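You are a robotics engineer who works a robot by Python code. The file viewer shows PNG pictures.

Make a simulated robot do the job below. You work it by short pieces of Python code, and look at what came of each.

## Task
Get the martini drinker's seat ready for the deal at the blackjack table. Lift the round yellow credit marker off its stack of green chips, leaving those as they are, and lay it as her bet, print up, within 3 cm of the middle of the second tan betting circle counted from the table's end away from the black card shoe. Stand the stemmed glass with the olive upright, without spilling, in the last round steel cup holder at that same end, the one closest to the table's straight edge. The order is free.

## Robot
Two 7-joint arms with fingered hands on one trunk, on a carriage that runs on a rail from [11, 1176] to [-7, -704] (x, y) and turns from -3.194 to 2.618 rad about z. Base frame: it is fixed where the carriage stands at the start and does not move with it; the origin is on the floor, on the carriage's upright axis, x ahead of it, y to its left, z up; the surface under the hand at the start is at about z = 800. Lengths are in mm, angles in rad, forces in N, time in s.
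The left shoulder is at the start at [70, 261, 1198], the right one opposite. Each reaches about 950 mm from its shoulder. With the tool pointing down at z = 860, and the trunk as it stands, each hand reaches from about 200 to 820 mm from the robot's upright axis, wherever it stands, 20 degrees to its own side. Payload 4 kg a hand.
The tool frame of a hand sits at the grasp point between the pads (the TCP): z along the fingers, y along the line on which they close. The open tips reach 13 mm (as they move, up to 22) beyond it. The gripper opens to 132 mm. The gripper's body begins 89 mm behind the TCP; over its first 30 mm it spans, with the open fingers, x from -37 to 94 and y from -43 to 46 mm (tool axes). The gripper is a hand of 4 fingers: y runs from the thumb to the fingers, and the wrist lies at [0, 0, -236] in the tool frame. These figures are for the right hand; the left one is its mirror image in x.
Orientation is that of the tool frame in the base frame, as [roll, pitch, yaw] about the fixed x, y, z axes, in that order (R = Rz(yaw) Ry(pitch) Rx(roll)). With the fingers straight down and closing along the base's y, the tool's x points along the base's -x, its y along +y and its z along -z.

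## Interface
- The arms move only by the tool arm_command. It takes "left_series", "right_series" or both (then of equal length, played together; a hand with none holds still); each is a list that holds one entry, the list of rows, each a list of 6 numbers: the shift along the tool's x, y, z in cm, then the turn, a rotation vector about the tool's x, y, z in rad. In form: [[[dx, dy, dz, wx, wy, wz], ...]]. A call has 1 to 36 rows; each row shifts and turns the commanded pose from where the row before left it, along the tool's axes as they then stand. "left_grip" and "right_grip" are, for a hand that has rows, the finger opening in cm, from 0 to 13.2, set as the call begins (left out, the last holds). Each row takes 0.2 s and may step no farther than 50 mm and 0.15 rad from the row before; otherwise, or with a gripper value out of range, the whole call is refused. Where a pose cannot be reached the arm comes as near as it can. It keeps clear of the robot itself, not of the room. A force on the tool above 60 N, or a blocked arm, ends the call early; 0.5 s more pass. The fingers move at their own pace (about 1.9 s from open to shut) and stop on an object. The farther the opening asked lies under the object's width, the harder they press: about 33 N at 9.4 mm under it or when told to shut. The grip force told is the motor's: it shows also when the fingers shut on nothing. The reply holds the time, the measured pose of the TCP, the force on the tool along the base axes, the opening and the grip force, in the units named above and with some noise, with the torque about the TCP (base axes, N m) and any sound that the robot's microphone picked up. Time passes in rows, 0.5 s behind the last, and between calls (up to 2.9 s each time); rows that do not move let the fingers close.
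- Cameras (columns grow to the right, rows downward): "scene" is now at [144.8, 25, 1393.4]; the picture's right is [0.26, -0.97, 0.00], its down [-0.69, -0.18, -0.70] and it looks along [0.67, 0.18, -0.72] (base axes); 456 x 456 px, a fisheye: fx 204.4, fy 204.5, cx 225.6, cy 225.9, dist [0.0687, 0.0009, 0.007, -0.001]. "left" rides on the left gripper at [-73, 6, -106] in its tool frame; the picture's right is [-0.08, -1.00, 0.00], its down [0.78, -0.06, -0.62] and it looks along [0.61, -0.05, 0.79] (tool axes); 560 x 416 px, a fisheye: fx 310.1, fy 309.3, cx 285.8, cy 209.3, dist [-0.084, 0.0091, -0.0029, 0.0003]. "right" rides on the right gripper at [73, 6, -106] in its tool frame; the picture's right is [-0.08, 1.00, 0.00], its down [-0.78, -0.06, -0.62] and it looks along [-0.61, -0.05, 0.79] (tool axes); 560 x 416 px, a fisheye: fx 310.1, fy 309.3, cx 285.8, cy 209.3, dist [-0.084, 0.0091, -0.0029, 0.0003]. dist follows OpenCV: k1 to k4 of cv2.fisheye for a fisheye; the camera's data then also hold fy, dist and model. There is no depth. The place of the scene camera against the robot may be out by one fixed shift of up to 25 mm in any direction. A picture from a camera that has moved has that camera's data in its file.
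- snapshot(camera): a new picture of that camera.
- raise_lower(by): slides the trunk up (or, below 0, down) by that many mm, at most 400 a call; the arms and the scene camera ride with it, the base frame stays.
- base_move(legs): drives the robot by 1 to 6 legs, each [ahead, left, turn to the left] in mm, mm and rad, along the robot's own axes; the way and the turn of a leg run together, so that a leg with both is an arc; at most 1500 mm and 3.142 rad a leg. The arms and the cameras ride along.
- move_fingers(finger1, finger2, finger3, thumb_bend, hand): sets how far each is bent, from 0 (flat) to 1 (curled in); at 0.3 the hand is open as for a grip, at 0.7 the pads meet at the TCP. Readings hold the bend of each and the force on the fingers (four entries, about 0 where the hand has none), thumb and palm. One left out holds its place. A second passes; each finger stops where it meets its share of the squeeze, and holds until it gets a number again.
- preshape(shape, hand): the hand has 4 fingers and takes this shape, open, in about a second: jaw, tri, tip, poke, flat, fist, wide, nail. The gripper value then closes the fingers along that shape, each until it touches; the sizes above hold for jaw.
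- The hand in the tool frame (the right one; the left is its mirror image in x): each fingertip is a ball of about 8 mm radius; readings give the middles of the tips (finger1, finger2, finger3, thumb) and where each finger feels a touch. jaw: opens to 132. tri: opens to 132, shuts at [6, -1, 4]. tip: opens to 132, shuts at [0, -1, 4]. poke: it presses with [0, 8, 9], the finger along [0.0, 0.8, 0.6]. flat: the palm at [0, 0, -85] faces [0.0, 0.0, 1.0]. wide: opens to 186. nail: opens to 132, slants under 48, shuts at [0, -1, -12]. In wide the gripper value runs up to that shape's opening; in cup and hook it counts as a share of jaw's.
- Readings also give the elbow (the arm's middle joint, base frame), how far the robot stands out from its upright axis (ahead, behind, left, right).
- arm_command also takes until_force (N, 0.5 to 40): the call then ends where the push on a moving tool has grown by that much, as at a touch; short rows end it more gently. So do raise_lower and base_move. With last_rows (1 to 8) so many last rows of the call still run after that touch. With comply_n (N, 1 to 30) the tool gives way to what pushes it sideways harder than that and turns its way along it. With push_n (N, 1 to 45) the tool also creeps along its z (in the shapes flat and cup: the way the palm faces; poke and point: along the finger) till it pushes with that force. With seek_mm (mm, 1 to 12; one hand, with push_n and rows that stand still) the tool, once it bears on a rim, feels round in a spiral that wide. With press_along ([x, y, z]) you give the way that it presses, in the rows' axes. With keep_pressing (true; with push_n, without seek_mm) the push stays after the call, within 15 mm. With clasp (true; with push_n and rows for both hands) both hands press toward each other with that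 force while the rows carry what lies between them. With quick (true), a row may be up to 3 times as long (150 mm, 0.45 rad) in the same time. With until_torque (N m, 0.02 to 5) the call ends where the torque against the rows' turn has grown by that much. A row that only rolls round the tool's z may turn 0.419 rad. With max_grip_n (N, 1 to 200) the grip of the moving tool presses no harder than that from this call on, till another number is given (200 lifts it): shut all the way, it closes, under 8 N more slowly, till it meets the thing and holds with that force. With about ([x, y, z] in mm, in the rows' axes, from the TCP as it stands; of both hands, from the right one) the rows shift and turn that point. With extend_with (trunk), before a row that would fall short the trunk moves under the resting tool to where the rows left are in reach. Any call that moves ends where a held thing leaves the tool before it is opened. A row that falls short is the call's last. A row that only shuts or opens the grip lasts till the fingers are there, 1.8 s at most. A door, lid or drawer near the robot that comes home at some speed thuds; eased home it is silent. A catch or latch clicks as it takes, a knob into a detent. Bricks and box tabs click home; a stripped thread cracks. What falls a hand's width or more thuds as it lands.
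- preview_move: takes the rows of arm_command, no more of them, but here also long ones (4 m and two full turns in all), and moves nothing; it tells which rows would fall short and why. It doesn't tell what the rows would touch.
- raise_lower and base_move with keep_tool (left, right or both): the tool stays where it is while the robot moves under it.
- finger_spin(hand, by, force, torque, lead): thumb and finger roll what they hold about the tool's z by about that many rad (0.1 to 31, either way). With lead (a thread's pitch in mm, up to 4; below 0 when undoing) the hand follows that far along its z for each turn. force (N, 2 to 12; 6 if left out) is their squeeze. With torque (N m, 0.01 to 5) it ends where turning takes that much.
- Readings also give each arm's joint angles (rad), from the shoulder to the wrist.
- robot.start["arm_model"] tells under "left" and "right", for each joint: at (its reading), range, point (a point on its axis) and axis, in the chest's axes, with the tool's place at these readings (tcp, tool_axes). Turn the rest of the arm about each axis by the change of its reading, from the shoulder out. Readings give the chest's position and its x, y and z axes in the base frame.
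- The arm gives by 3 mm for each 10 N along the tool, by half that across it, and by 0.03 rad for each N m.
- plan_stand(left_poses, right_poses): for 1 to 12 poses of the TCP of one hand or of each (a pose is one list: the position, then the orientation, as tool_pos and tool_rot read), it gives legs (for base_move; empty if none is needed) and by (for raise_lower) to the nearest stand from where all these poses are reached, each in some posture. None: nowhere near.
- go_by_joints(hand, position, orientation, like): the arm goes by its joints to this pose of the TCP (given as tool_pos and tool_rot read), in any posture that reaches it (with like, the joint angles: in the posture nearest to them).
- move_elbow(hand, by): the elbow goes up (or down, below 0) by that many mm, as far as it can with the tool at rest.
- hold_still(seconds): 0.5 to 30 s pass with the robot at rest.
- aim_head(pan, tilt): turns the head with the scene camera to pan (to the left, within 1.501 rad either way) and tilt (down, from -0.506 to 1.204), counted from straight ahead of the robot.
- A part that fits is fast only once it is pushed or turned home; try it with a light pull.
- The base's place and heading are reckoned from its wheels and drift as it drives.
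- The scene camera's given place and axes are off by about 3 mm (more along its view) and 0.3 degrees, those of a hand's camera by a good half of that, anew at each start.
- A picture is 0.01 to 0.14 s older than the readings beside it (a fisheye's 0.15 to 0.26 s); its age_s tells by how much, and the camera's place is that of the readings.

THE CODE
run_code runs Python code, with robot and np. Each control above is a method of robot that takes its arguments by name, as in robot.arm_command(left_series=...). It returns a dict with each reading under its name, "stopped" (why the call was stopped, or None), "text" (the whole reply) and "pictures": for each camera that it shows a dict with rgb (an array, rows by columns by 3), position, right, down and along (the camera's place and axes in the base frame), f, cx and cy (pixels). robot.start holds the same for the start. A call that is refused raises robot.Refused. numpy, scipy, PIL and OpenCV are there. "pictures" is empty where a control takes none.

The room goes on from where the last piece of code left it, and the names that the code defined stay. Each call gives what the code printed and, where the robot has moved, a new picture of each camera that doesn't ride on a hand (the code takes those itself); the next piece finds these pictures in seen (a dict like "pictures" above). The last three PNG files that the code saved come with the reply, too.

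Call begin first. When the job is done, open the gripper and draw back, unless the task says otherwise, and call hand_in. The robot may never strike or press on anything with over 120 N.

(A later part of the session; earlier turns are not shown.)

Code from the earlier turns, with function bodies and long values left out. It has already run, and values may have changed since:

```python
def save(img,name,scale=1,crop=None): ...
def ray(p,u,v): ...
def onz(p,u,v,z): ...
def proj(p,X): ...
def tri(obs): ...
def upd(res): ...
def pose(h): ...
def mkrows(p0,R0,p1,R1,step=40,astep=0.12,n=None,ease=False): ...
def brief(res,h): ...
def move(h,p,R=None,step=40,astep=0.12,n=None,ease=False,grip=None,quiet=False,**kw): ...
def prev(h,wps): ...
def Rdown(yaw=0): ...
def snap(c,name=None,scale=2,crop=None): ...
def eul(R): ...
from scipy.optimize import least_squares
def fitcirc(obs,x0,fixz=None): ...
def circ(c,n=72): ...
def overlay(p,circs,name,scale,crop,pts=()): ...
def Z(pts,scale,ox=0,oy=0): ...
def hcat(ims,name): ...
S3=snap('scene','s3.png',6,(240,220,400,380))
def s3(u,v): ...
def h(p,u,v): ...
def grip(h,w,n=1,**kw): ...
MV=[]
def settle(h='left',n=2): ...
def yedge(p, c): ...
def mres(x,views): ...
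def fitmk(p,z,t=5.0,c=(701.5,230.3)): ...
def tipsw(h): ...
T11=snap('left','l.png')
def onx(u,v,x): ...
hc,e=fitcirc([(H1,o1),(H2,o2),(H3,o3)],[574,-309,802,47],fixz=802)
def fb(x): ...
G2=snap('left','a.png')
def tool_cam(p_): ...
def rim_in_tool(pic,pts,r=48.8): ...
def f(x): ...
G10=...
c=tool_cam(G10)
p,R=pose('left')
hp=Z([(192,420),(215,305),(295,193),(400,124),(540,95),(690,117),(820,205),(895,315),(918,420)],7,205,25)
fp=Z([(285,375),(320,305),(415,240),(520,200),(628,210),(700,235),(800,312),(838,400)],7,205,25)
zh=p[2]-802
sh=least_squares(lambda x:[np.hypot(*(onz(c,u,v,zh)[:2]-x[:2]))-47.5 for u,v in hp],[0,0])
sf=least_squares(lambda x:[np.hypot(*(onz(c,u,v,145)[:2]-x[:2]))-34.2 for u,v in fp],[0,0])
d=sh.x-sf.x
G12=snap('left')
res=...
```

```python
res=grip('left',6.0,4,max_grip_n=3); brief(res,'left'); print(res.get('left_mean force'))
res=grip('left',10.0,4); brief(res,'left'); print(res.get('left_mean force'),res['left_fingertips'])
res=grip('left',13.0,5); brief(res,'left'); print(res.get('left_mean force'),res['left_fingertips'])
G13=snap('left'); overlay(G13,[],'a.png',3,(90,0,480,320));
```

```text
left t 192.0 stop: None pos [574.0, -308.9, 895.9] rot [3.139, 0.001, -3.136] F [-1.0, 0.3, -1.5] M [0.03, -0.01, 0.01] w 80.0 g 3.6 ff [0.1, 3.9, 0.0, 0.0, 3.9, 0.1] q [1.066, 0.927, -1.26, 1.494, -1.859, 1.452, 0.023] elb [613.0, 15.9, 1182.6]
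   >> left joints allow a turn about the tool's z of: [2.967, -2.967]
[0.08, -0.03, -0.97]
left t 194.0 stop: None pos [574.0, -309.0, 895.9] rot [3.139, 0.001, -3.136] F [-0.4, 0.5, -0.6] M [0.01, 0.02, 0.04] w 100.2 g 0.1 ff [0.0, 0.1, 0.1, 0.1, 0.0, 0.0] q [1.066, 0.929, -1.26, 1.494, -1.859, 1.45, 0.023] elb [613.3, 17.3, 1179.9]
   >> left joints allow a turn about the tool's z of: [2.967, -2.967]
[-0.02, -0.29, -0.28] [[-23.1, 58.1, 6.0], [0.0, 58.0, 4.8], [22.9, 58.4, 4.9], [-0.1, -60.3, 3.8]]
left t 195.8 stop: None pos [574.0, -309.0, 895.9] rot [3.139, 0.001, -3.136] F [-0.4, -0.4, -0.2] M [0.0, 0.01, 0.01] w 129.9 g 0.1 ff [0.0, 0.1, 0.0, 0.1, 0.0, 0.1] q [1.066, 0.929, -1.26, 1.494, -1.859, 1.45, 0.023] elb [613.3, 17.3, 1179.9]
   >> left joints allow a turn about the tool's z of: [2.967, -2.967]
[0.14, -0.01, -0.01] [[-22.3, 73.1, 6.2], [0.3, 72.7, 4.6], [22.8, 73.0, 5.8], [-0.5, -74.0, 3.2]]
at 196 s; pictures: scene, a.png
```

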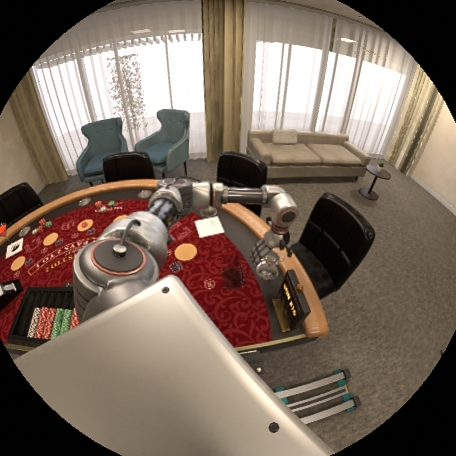

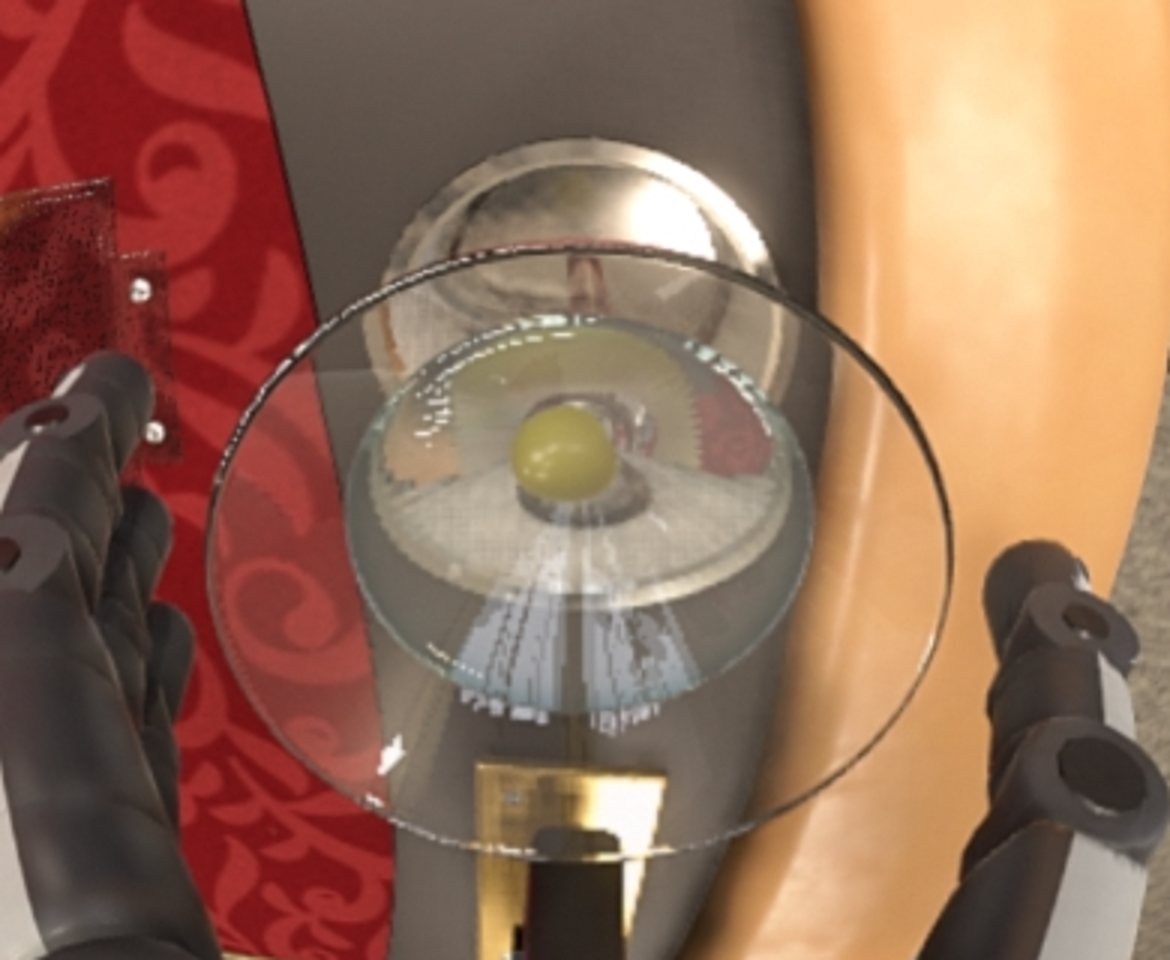

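```python
p,R=pose('left')
move('left',[p[0],p[1],945],R,step=6,quiet=True)
move('left',[p[0]+10,p[1],1040],R,step=25,quiet=True)
move('left',[700,-250,1040],Rdown(0),quiet=True); res=settle(); brief(res,'left')
F1=snap('left','a.png')
move('left',[850,60,1040],Rdown(0),quiet=True); res=settle(); brief(res,'left')
F2=snap('left','b.png')
R=Rdown(1.5); move('left',[740,250,960],Rdown(0.8),quiet=True); move('left',np.array([700,232,860])-R[:,0]*110,R,step=25,quiet=True); res=settle(); brief(res,'left')
F3=snap('left')
ims=[]
for p_ in (MV[4],F3):
    u,v=proj(p_,[700,232,810])[0]; u=int(u);v=int(v); ims.append(overlay(p_,[[701.6,230.4,800,19.5]],None,6,(u-50,v-45,u+50,v+45)))
hcat(ims,'c.png')
```

```text
left t 201.3 stop: None pos [701.7, -251.4, 1039.9] rot [3.139, 0.003, 3.138] F [0.5, 0.9, -0.5] M [-0.03, -0.03, -0.01] w 129.9 g 0.0 ff [0.0, 0.1, 0.0, 0.0, 0.0, 0.1] q [1.251, 1.121, -1.143, 1.365, -1.735, 1.679, -0.318] elb [631.7, 73.1, 1246.5]
   >> left joints allow a turn about the tool's z of: [2.618, -3.316]
left t 204.1 stop: None pos [851.1, 60.2, 1039.7] rot [3.139, 0.003, 3.138] F [0.8, 0.0, -0.2] M [0.0, -0.02, 0.0] w 130.0 g 0.0 ff [0.1, 0.0, 0.0, 0.1, 0.1, 0.0] q [1.021, 1.674, -1.166, 1.152, -1.466, 1.463, -1.038] elb [585.6, 255.0, 1309.2]
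   >> left joints allow a turn about the tool's z of: [1.92, -4.014]
left t 208.1 stop: None pos [708.2, 340.2, 858.5] rot [-3.138, -0.006, -1.645] F [0.1, -0.8, 0.1] M [0.0, 0.04, 0.02] w 130.0 g 0.1 ff [0.0, 0.0, 0.1, 0.1, 0.0, 0.0] q [1.211, 2.101, -2.197, 1.342, -1.016, 0.742, -0.096] elb [469.2, 374.2, 1325.1]
   >> left joints allow a turn about the tool's z of: [2.967, -4.538]
at 208 s; pictures: scene, a.png, b.png, c.png
```

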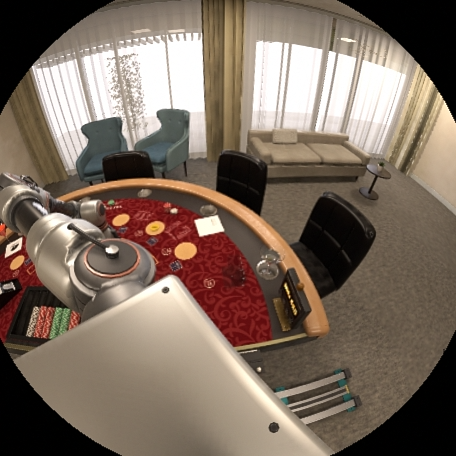

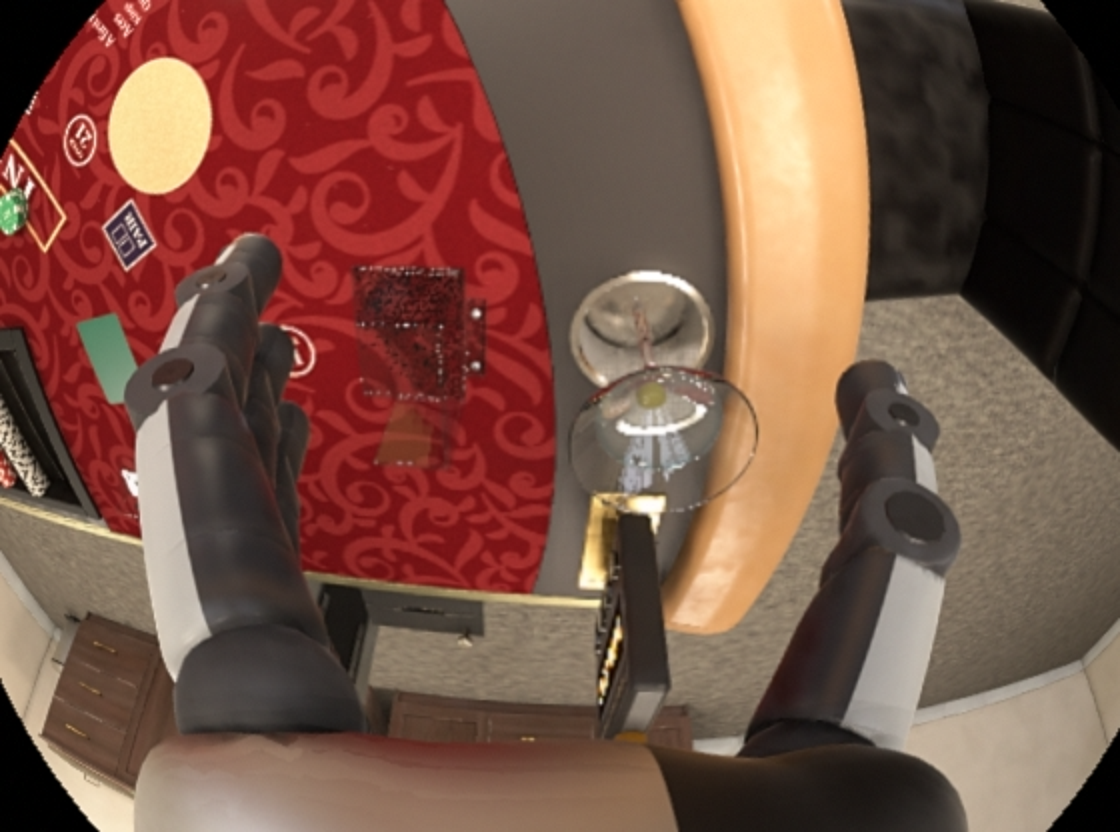

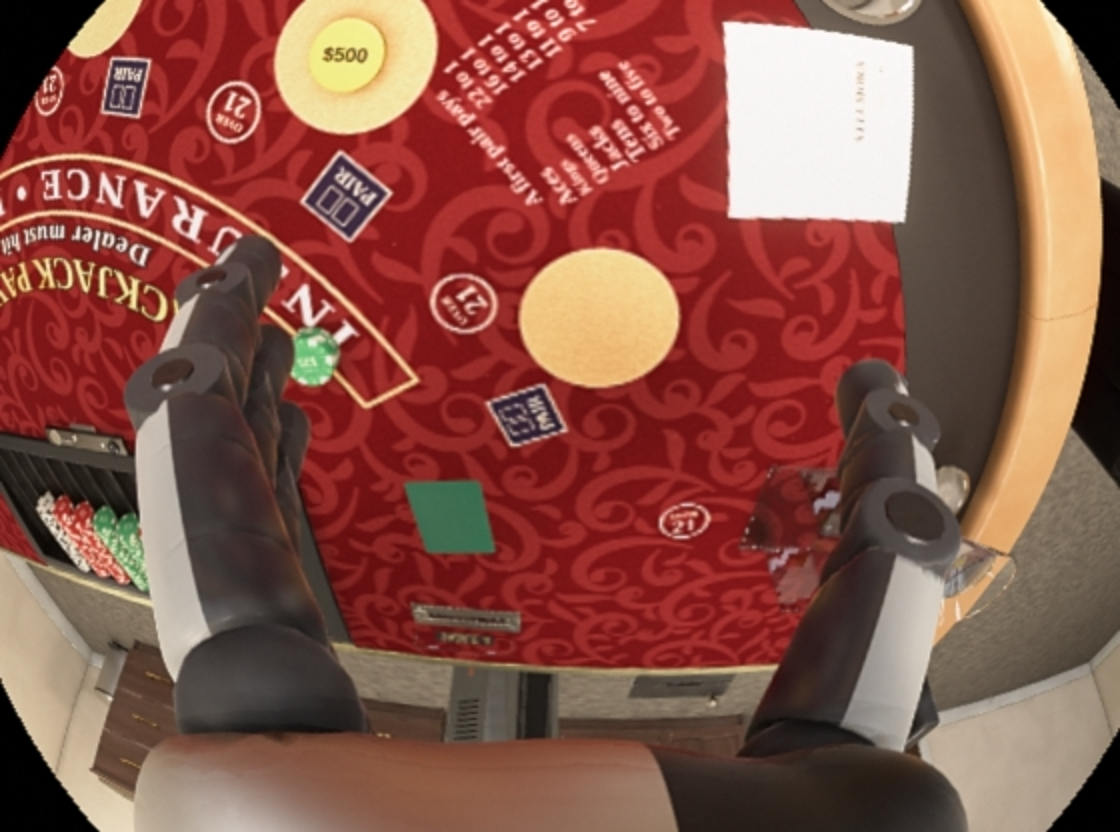

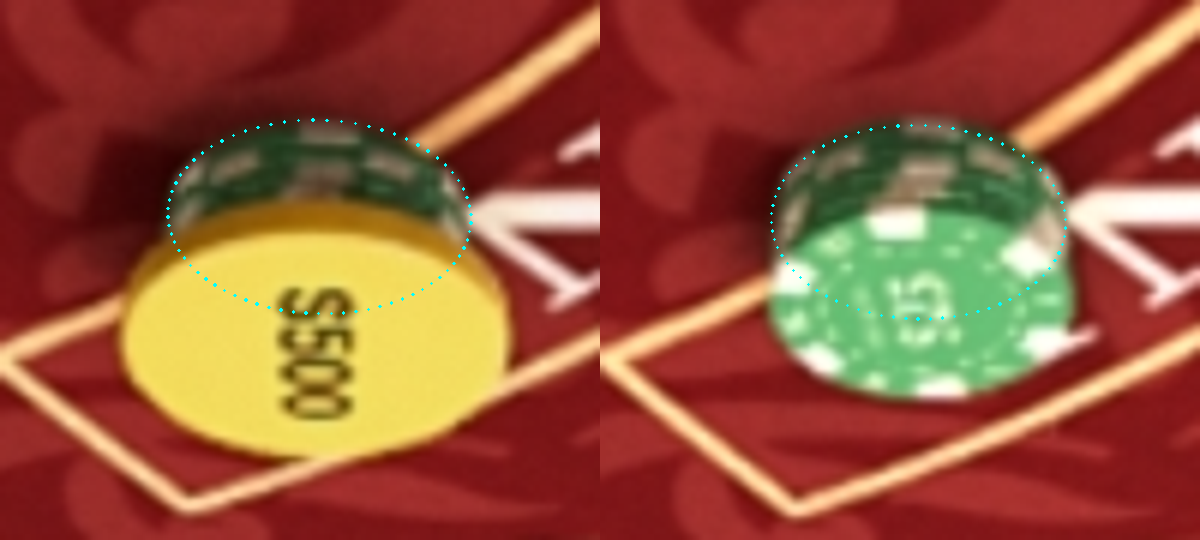

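```python
print('marker centre',onz(T11,530/2-.5,159/2-.5,805),onz(F2,346/2-.5,55/2-.5,805),'circle (906.7,191.1)')
rp=Z([(569,445),(600,392),(660,365),(725,380),(759,428),(735,485),(660,512),(595,497)],2)
s=least_squares(lambda x:[np.hypot(*(onz(F1,u,v,x[2])[:2]-x[:2]))-48.8 for u,v in rp],[575,-307,912]);print('glass rim',s.x,np.std(s.fun),'holder',hc)
print('napkin corner',onz(F2,905/2-.5,222/2-.5,800),'was (834.6,-163.3)')
p,R=pose('left')
move('left',[p[0],p[1],960],R,quiet=True)
move('left',[680,150,1100],Rdown(0.3),quiet=True); res=grip('left',13.2,2); brief(res,'left')
upd(robot.aim_head(pan=1.3,tilt=0.7))
SF=snap('scene','a.png',2.5)
save(G2,'b.png',1)
u,v=proj(S3,onz(S3,45,205,800))[0]; save(S3,'b.png',10,(15,160,85,230))
```

```text
marker centre [907.  192.6 805. ] [906.7 192.9 805. ] circle (906.7,191.1)
glass rim [ 577.3 -308.5  911.2] 0.7534355034364193 holder [ 576.  -306.7  802.    47.7]
napkin corner [ 833.7 -159.   800. ] was (834.6,-163.3)
left t 212.2 stop: None pos [682.0, 150.1, 1098.1] rot [3.139, -0.002, -2.833] F [-0.8, 0.7, 0.5] M [0.01, -0.01, 0.01] w 131.5 g 0.0 ff [0.0, 0.0, 0.1, 0.0, 0.0, 0.1] q [0.888, 2.272, -1.264, 1.827, -1.206, 1.246, -0.649] elb [441.0, 359.1, 1430.2]
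   >> left joints allow a turn about the tool's z of: [2.443, -4.363]
at 213 s; pictures: scene, a.png, b.png
```

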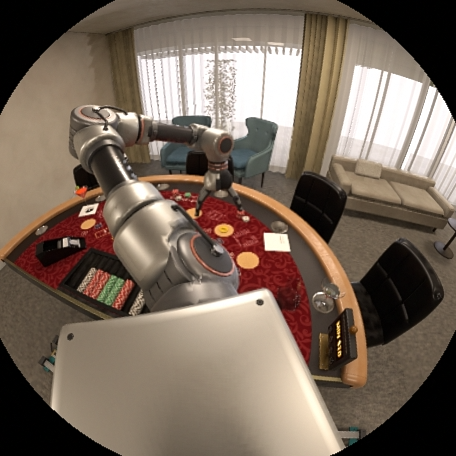

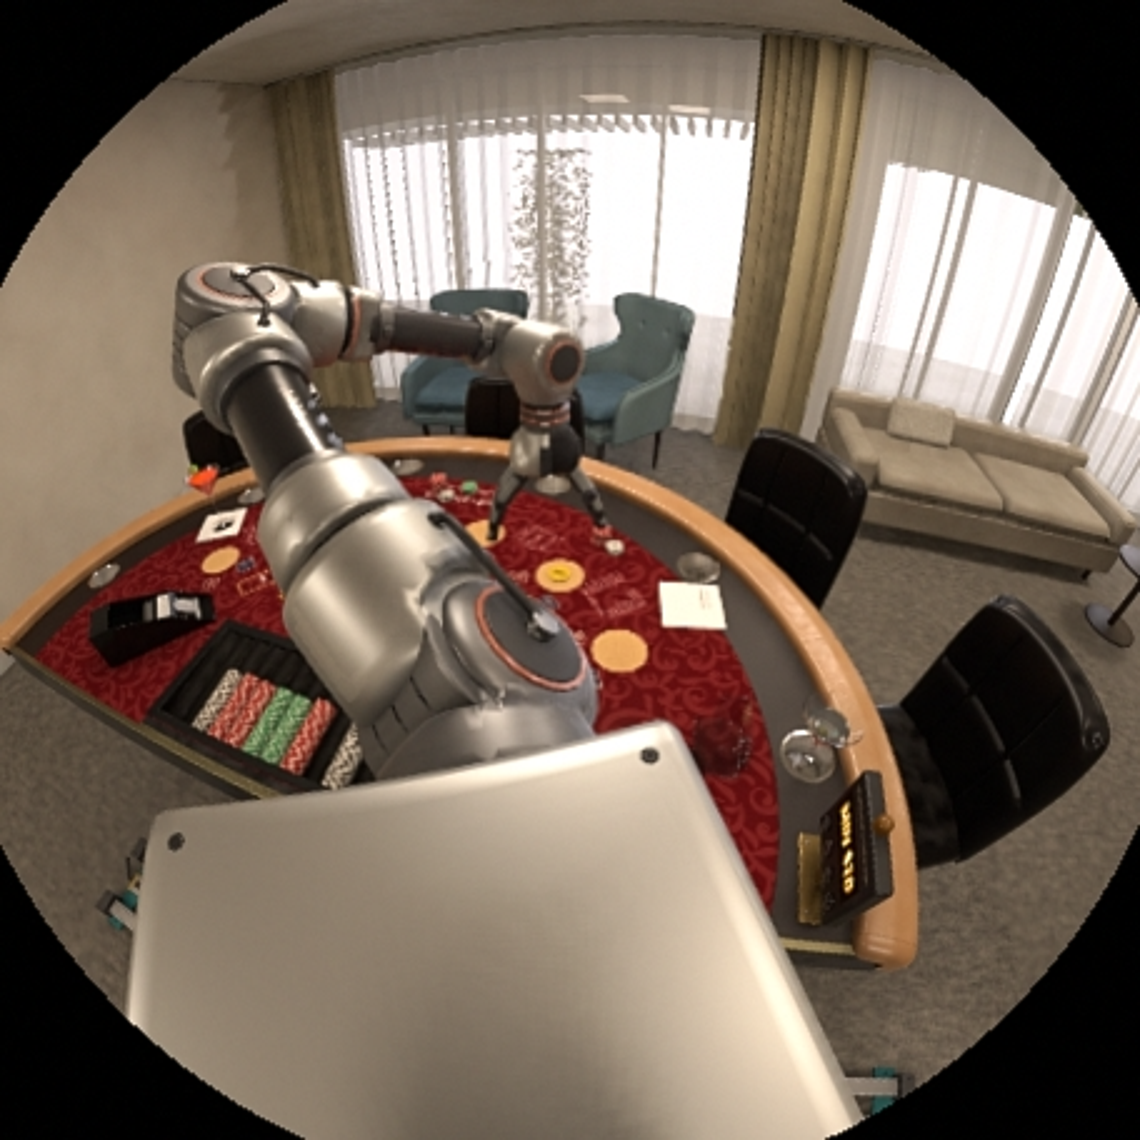

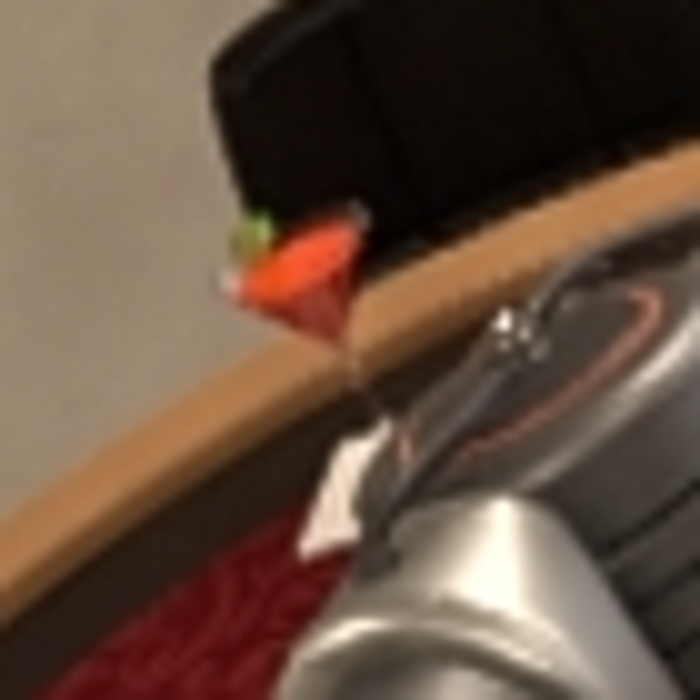

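Request:
hand_in()

```text
Handed in.
```

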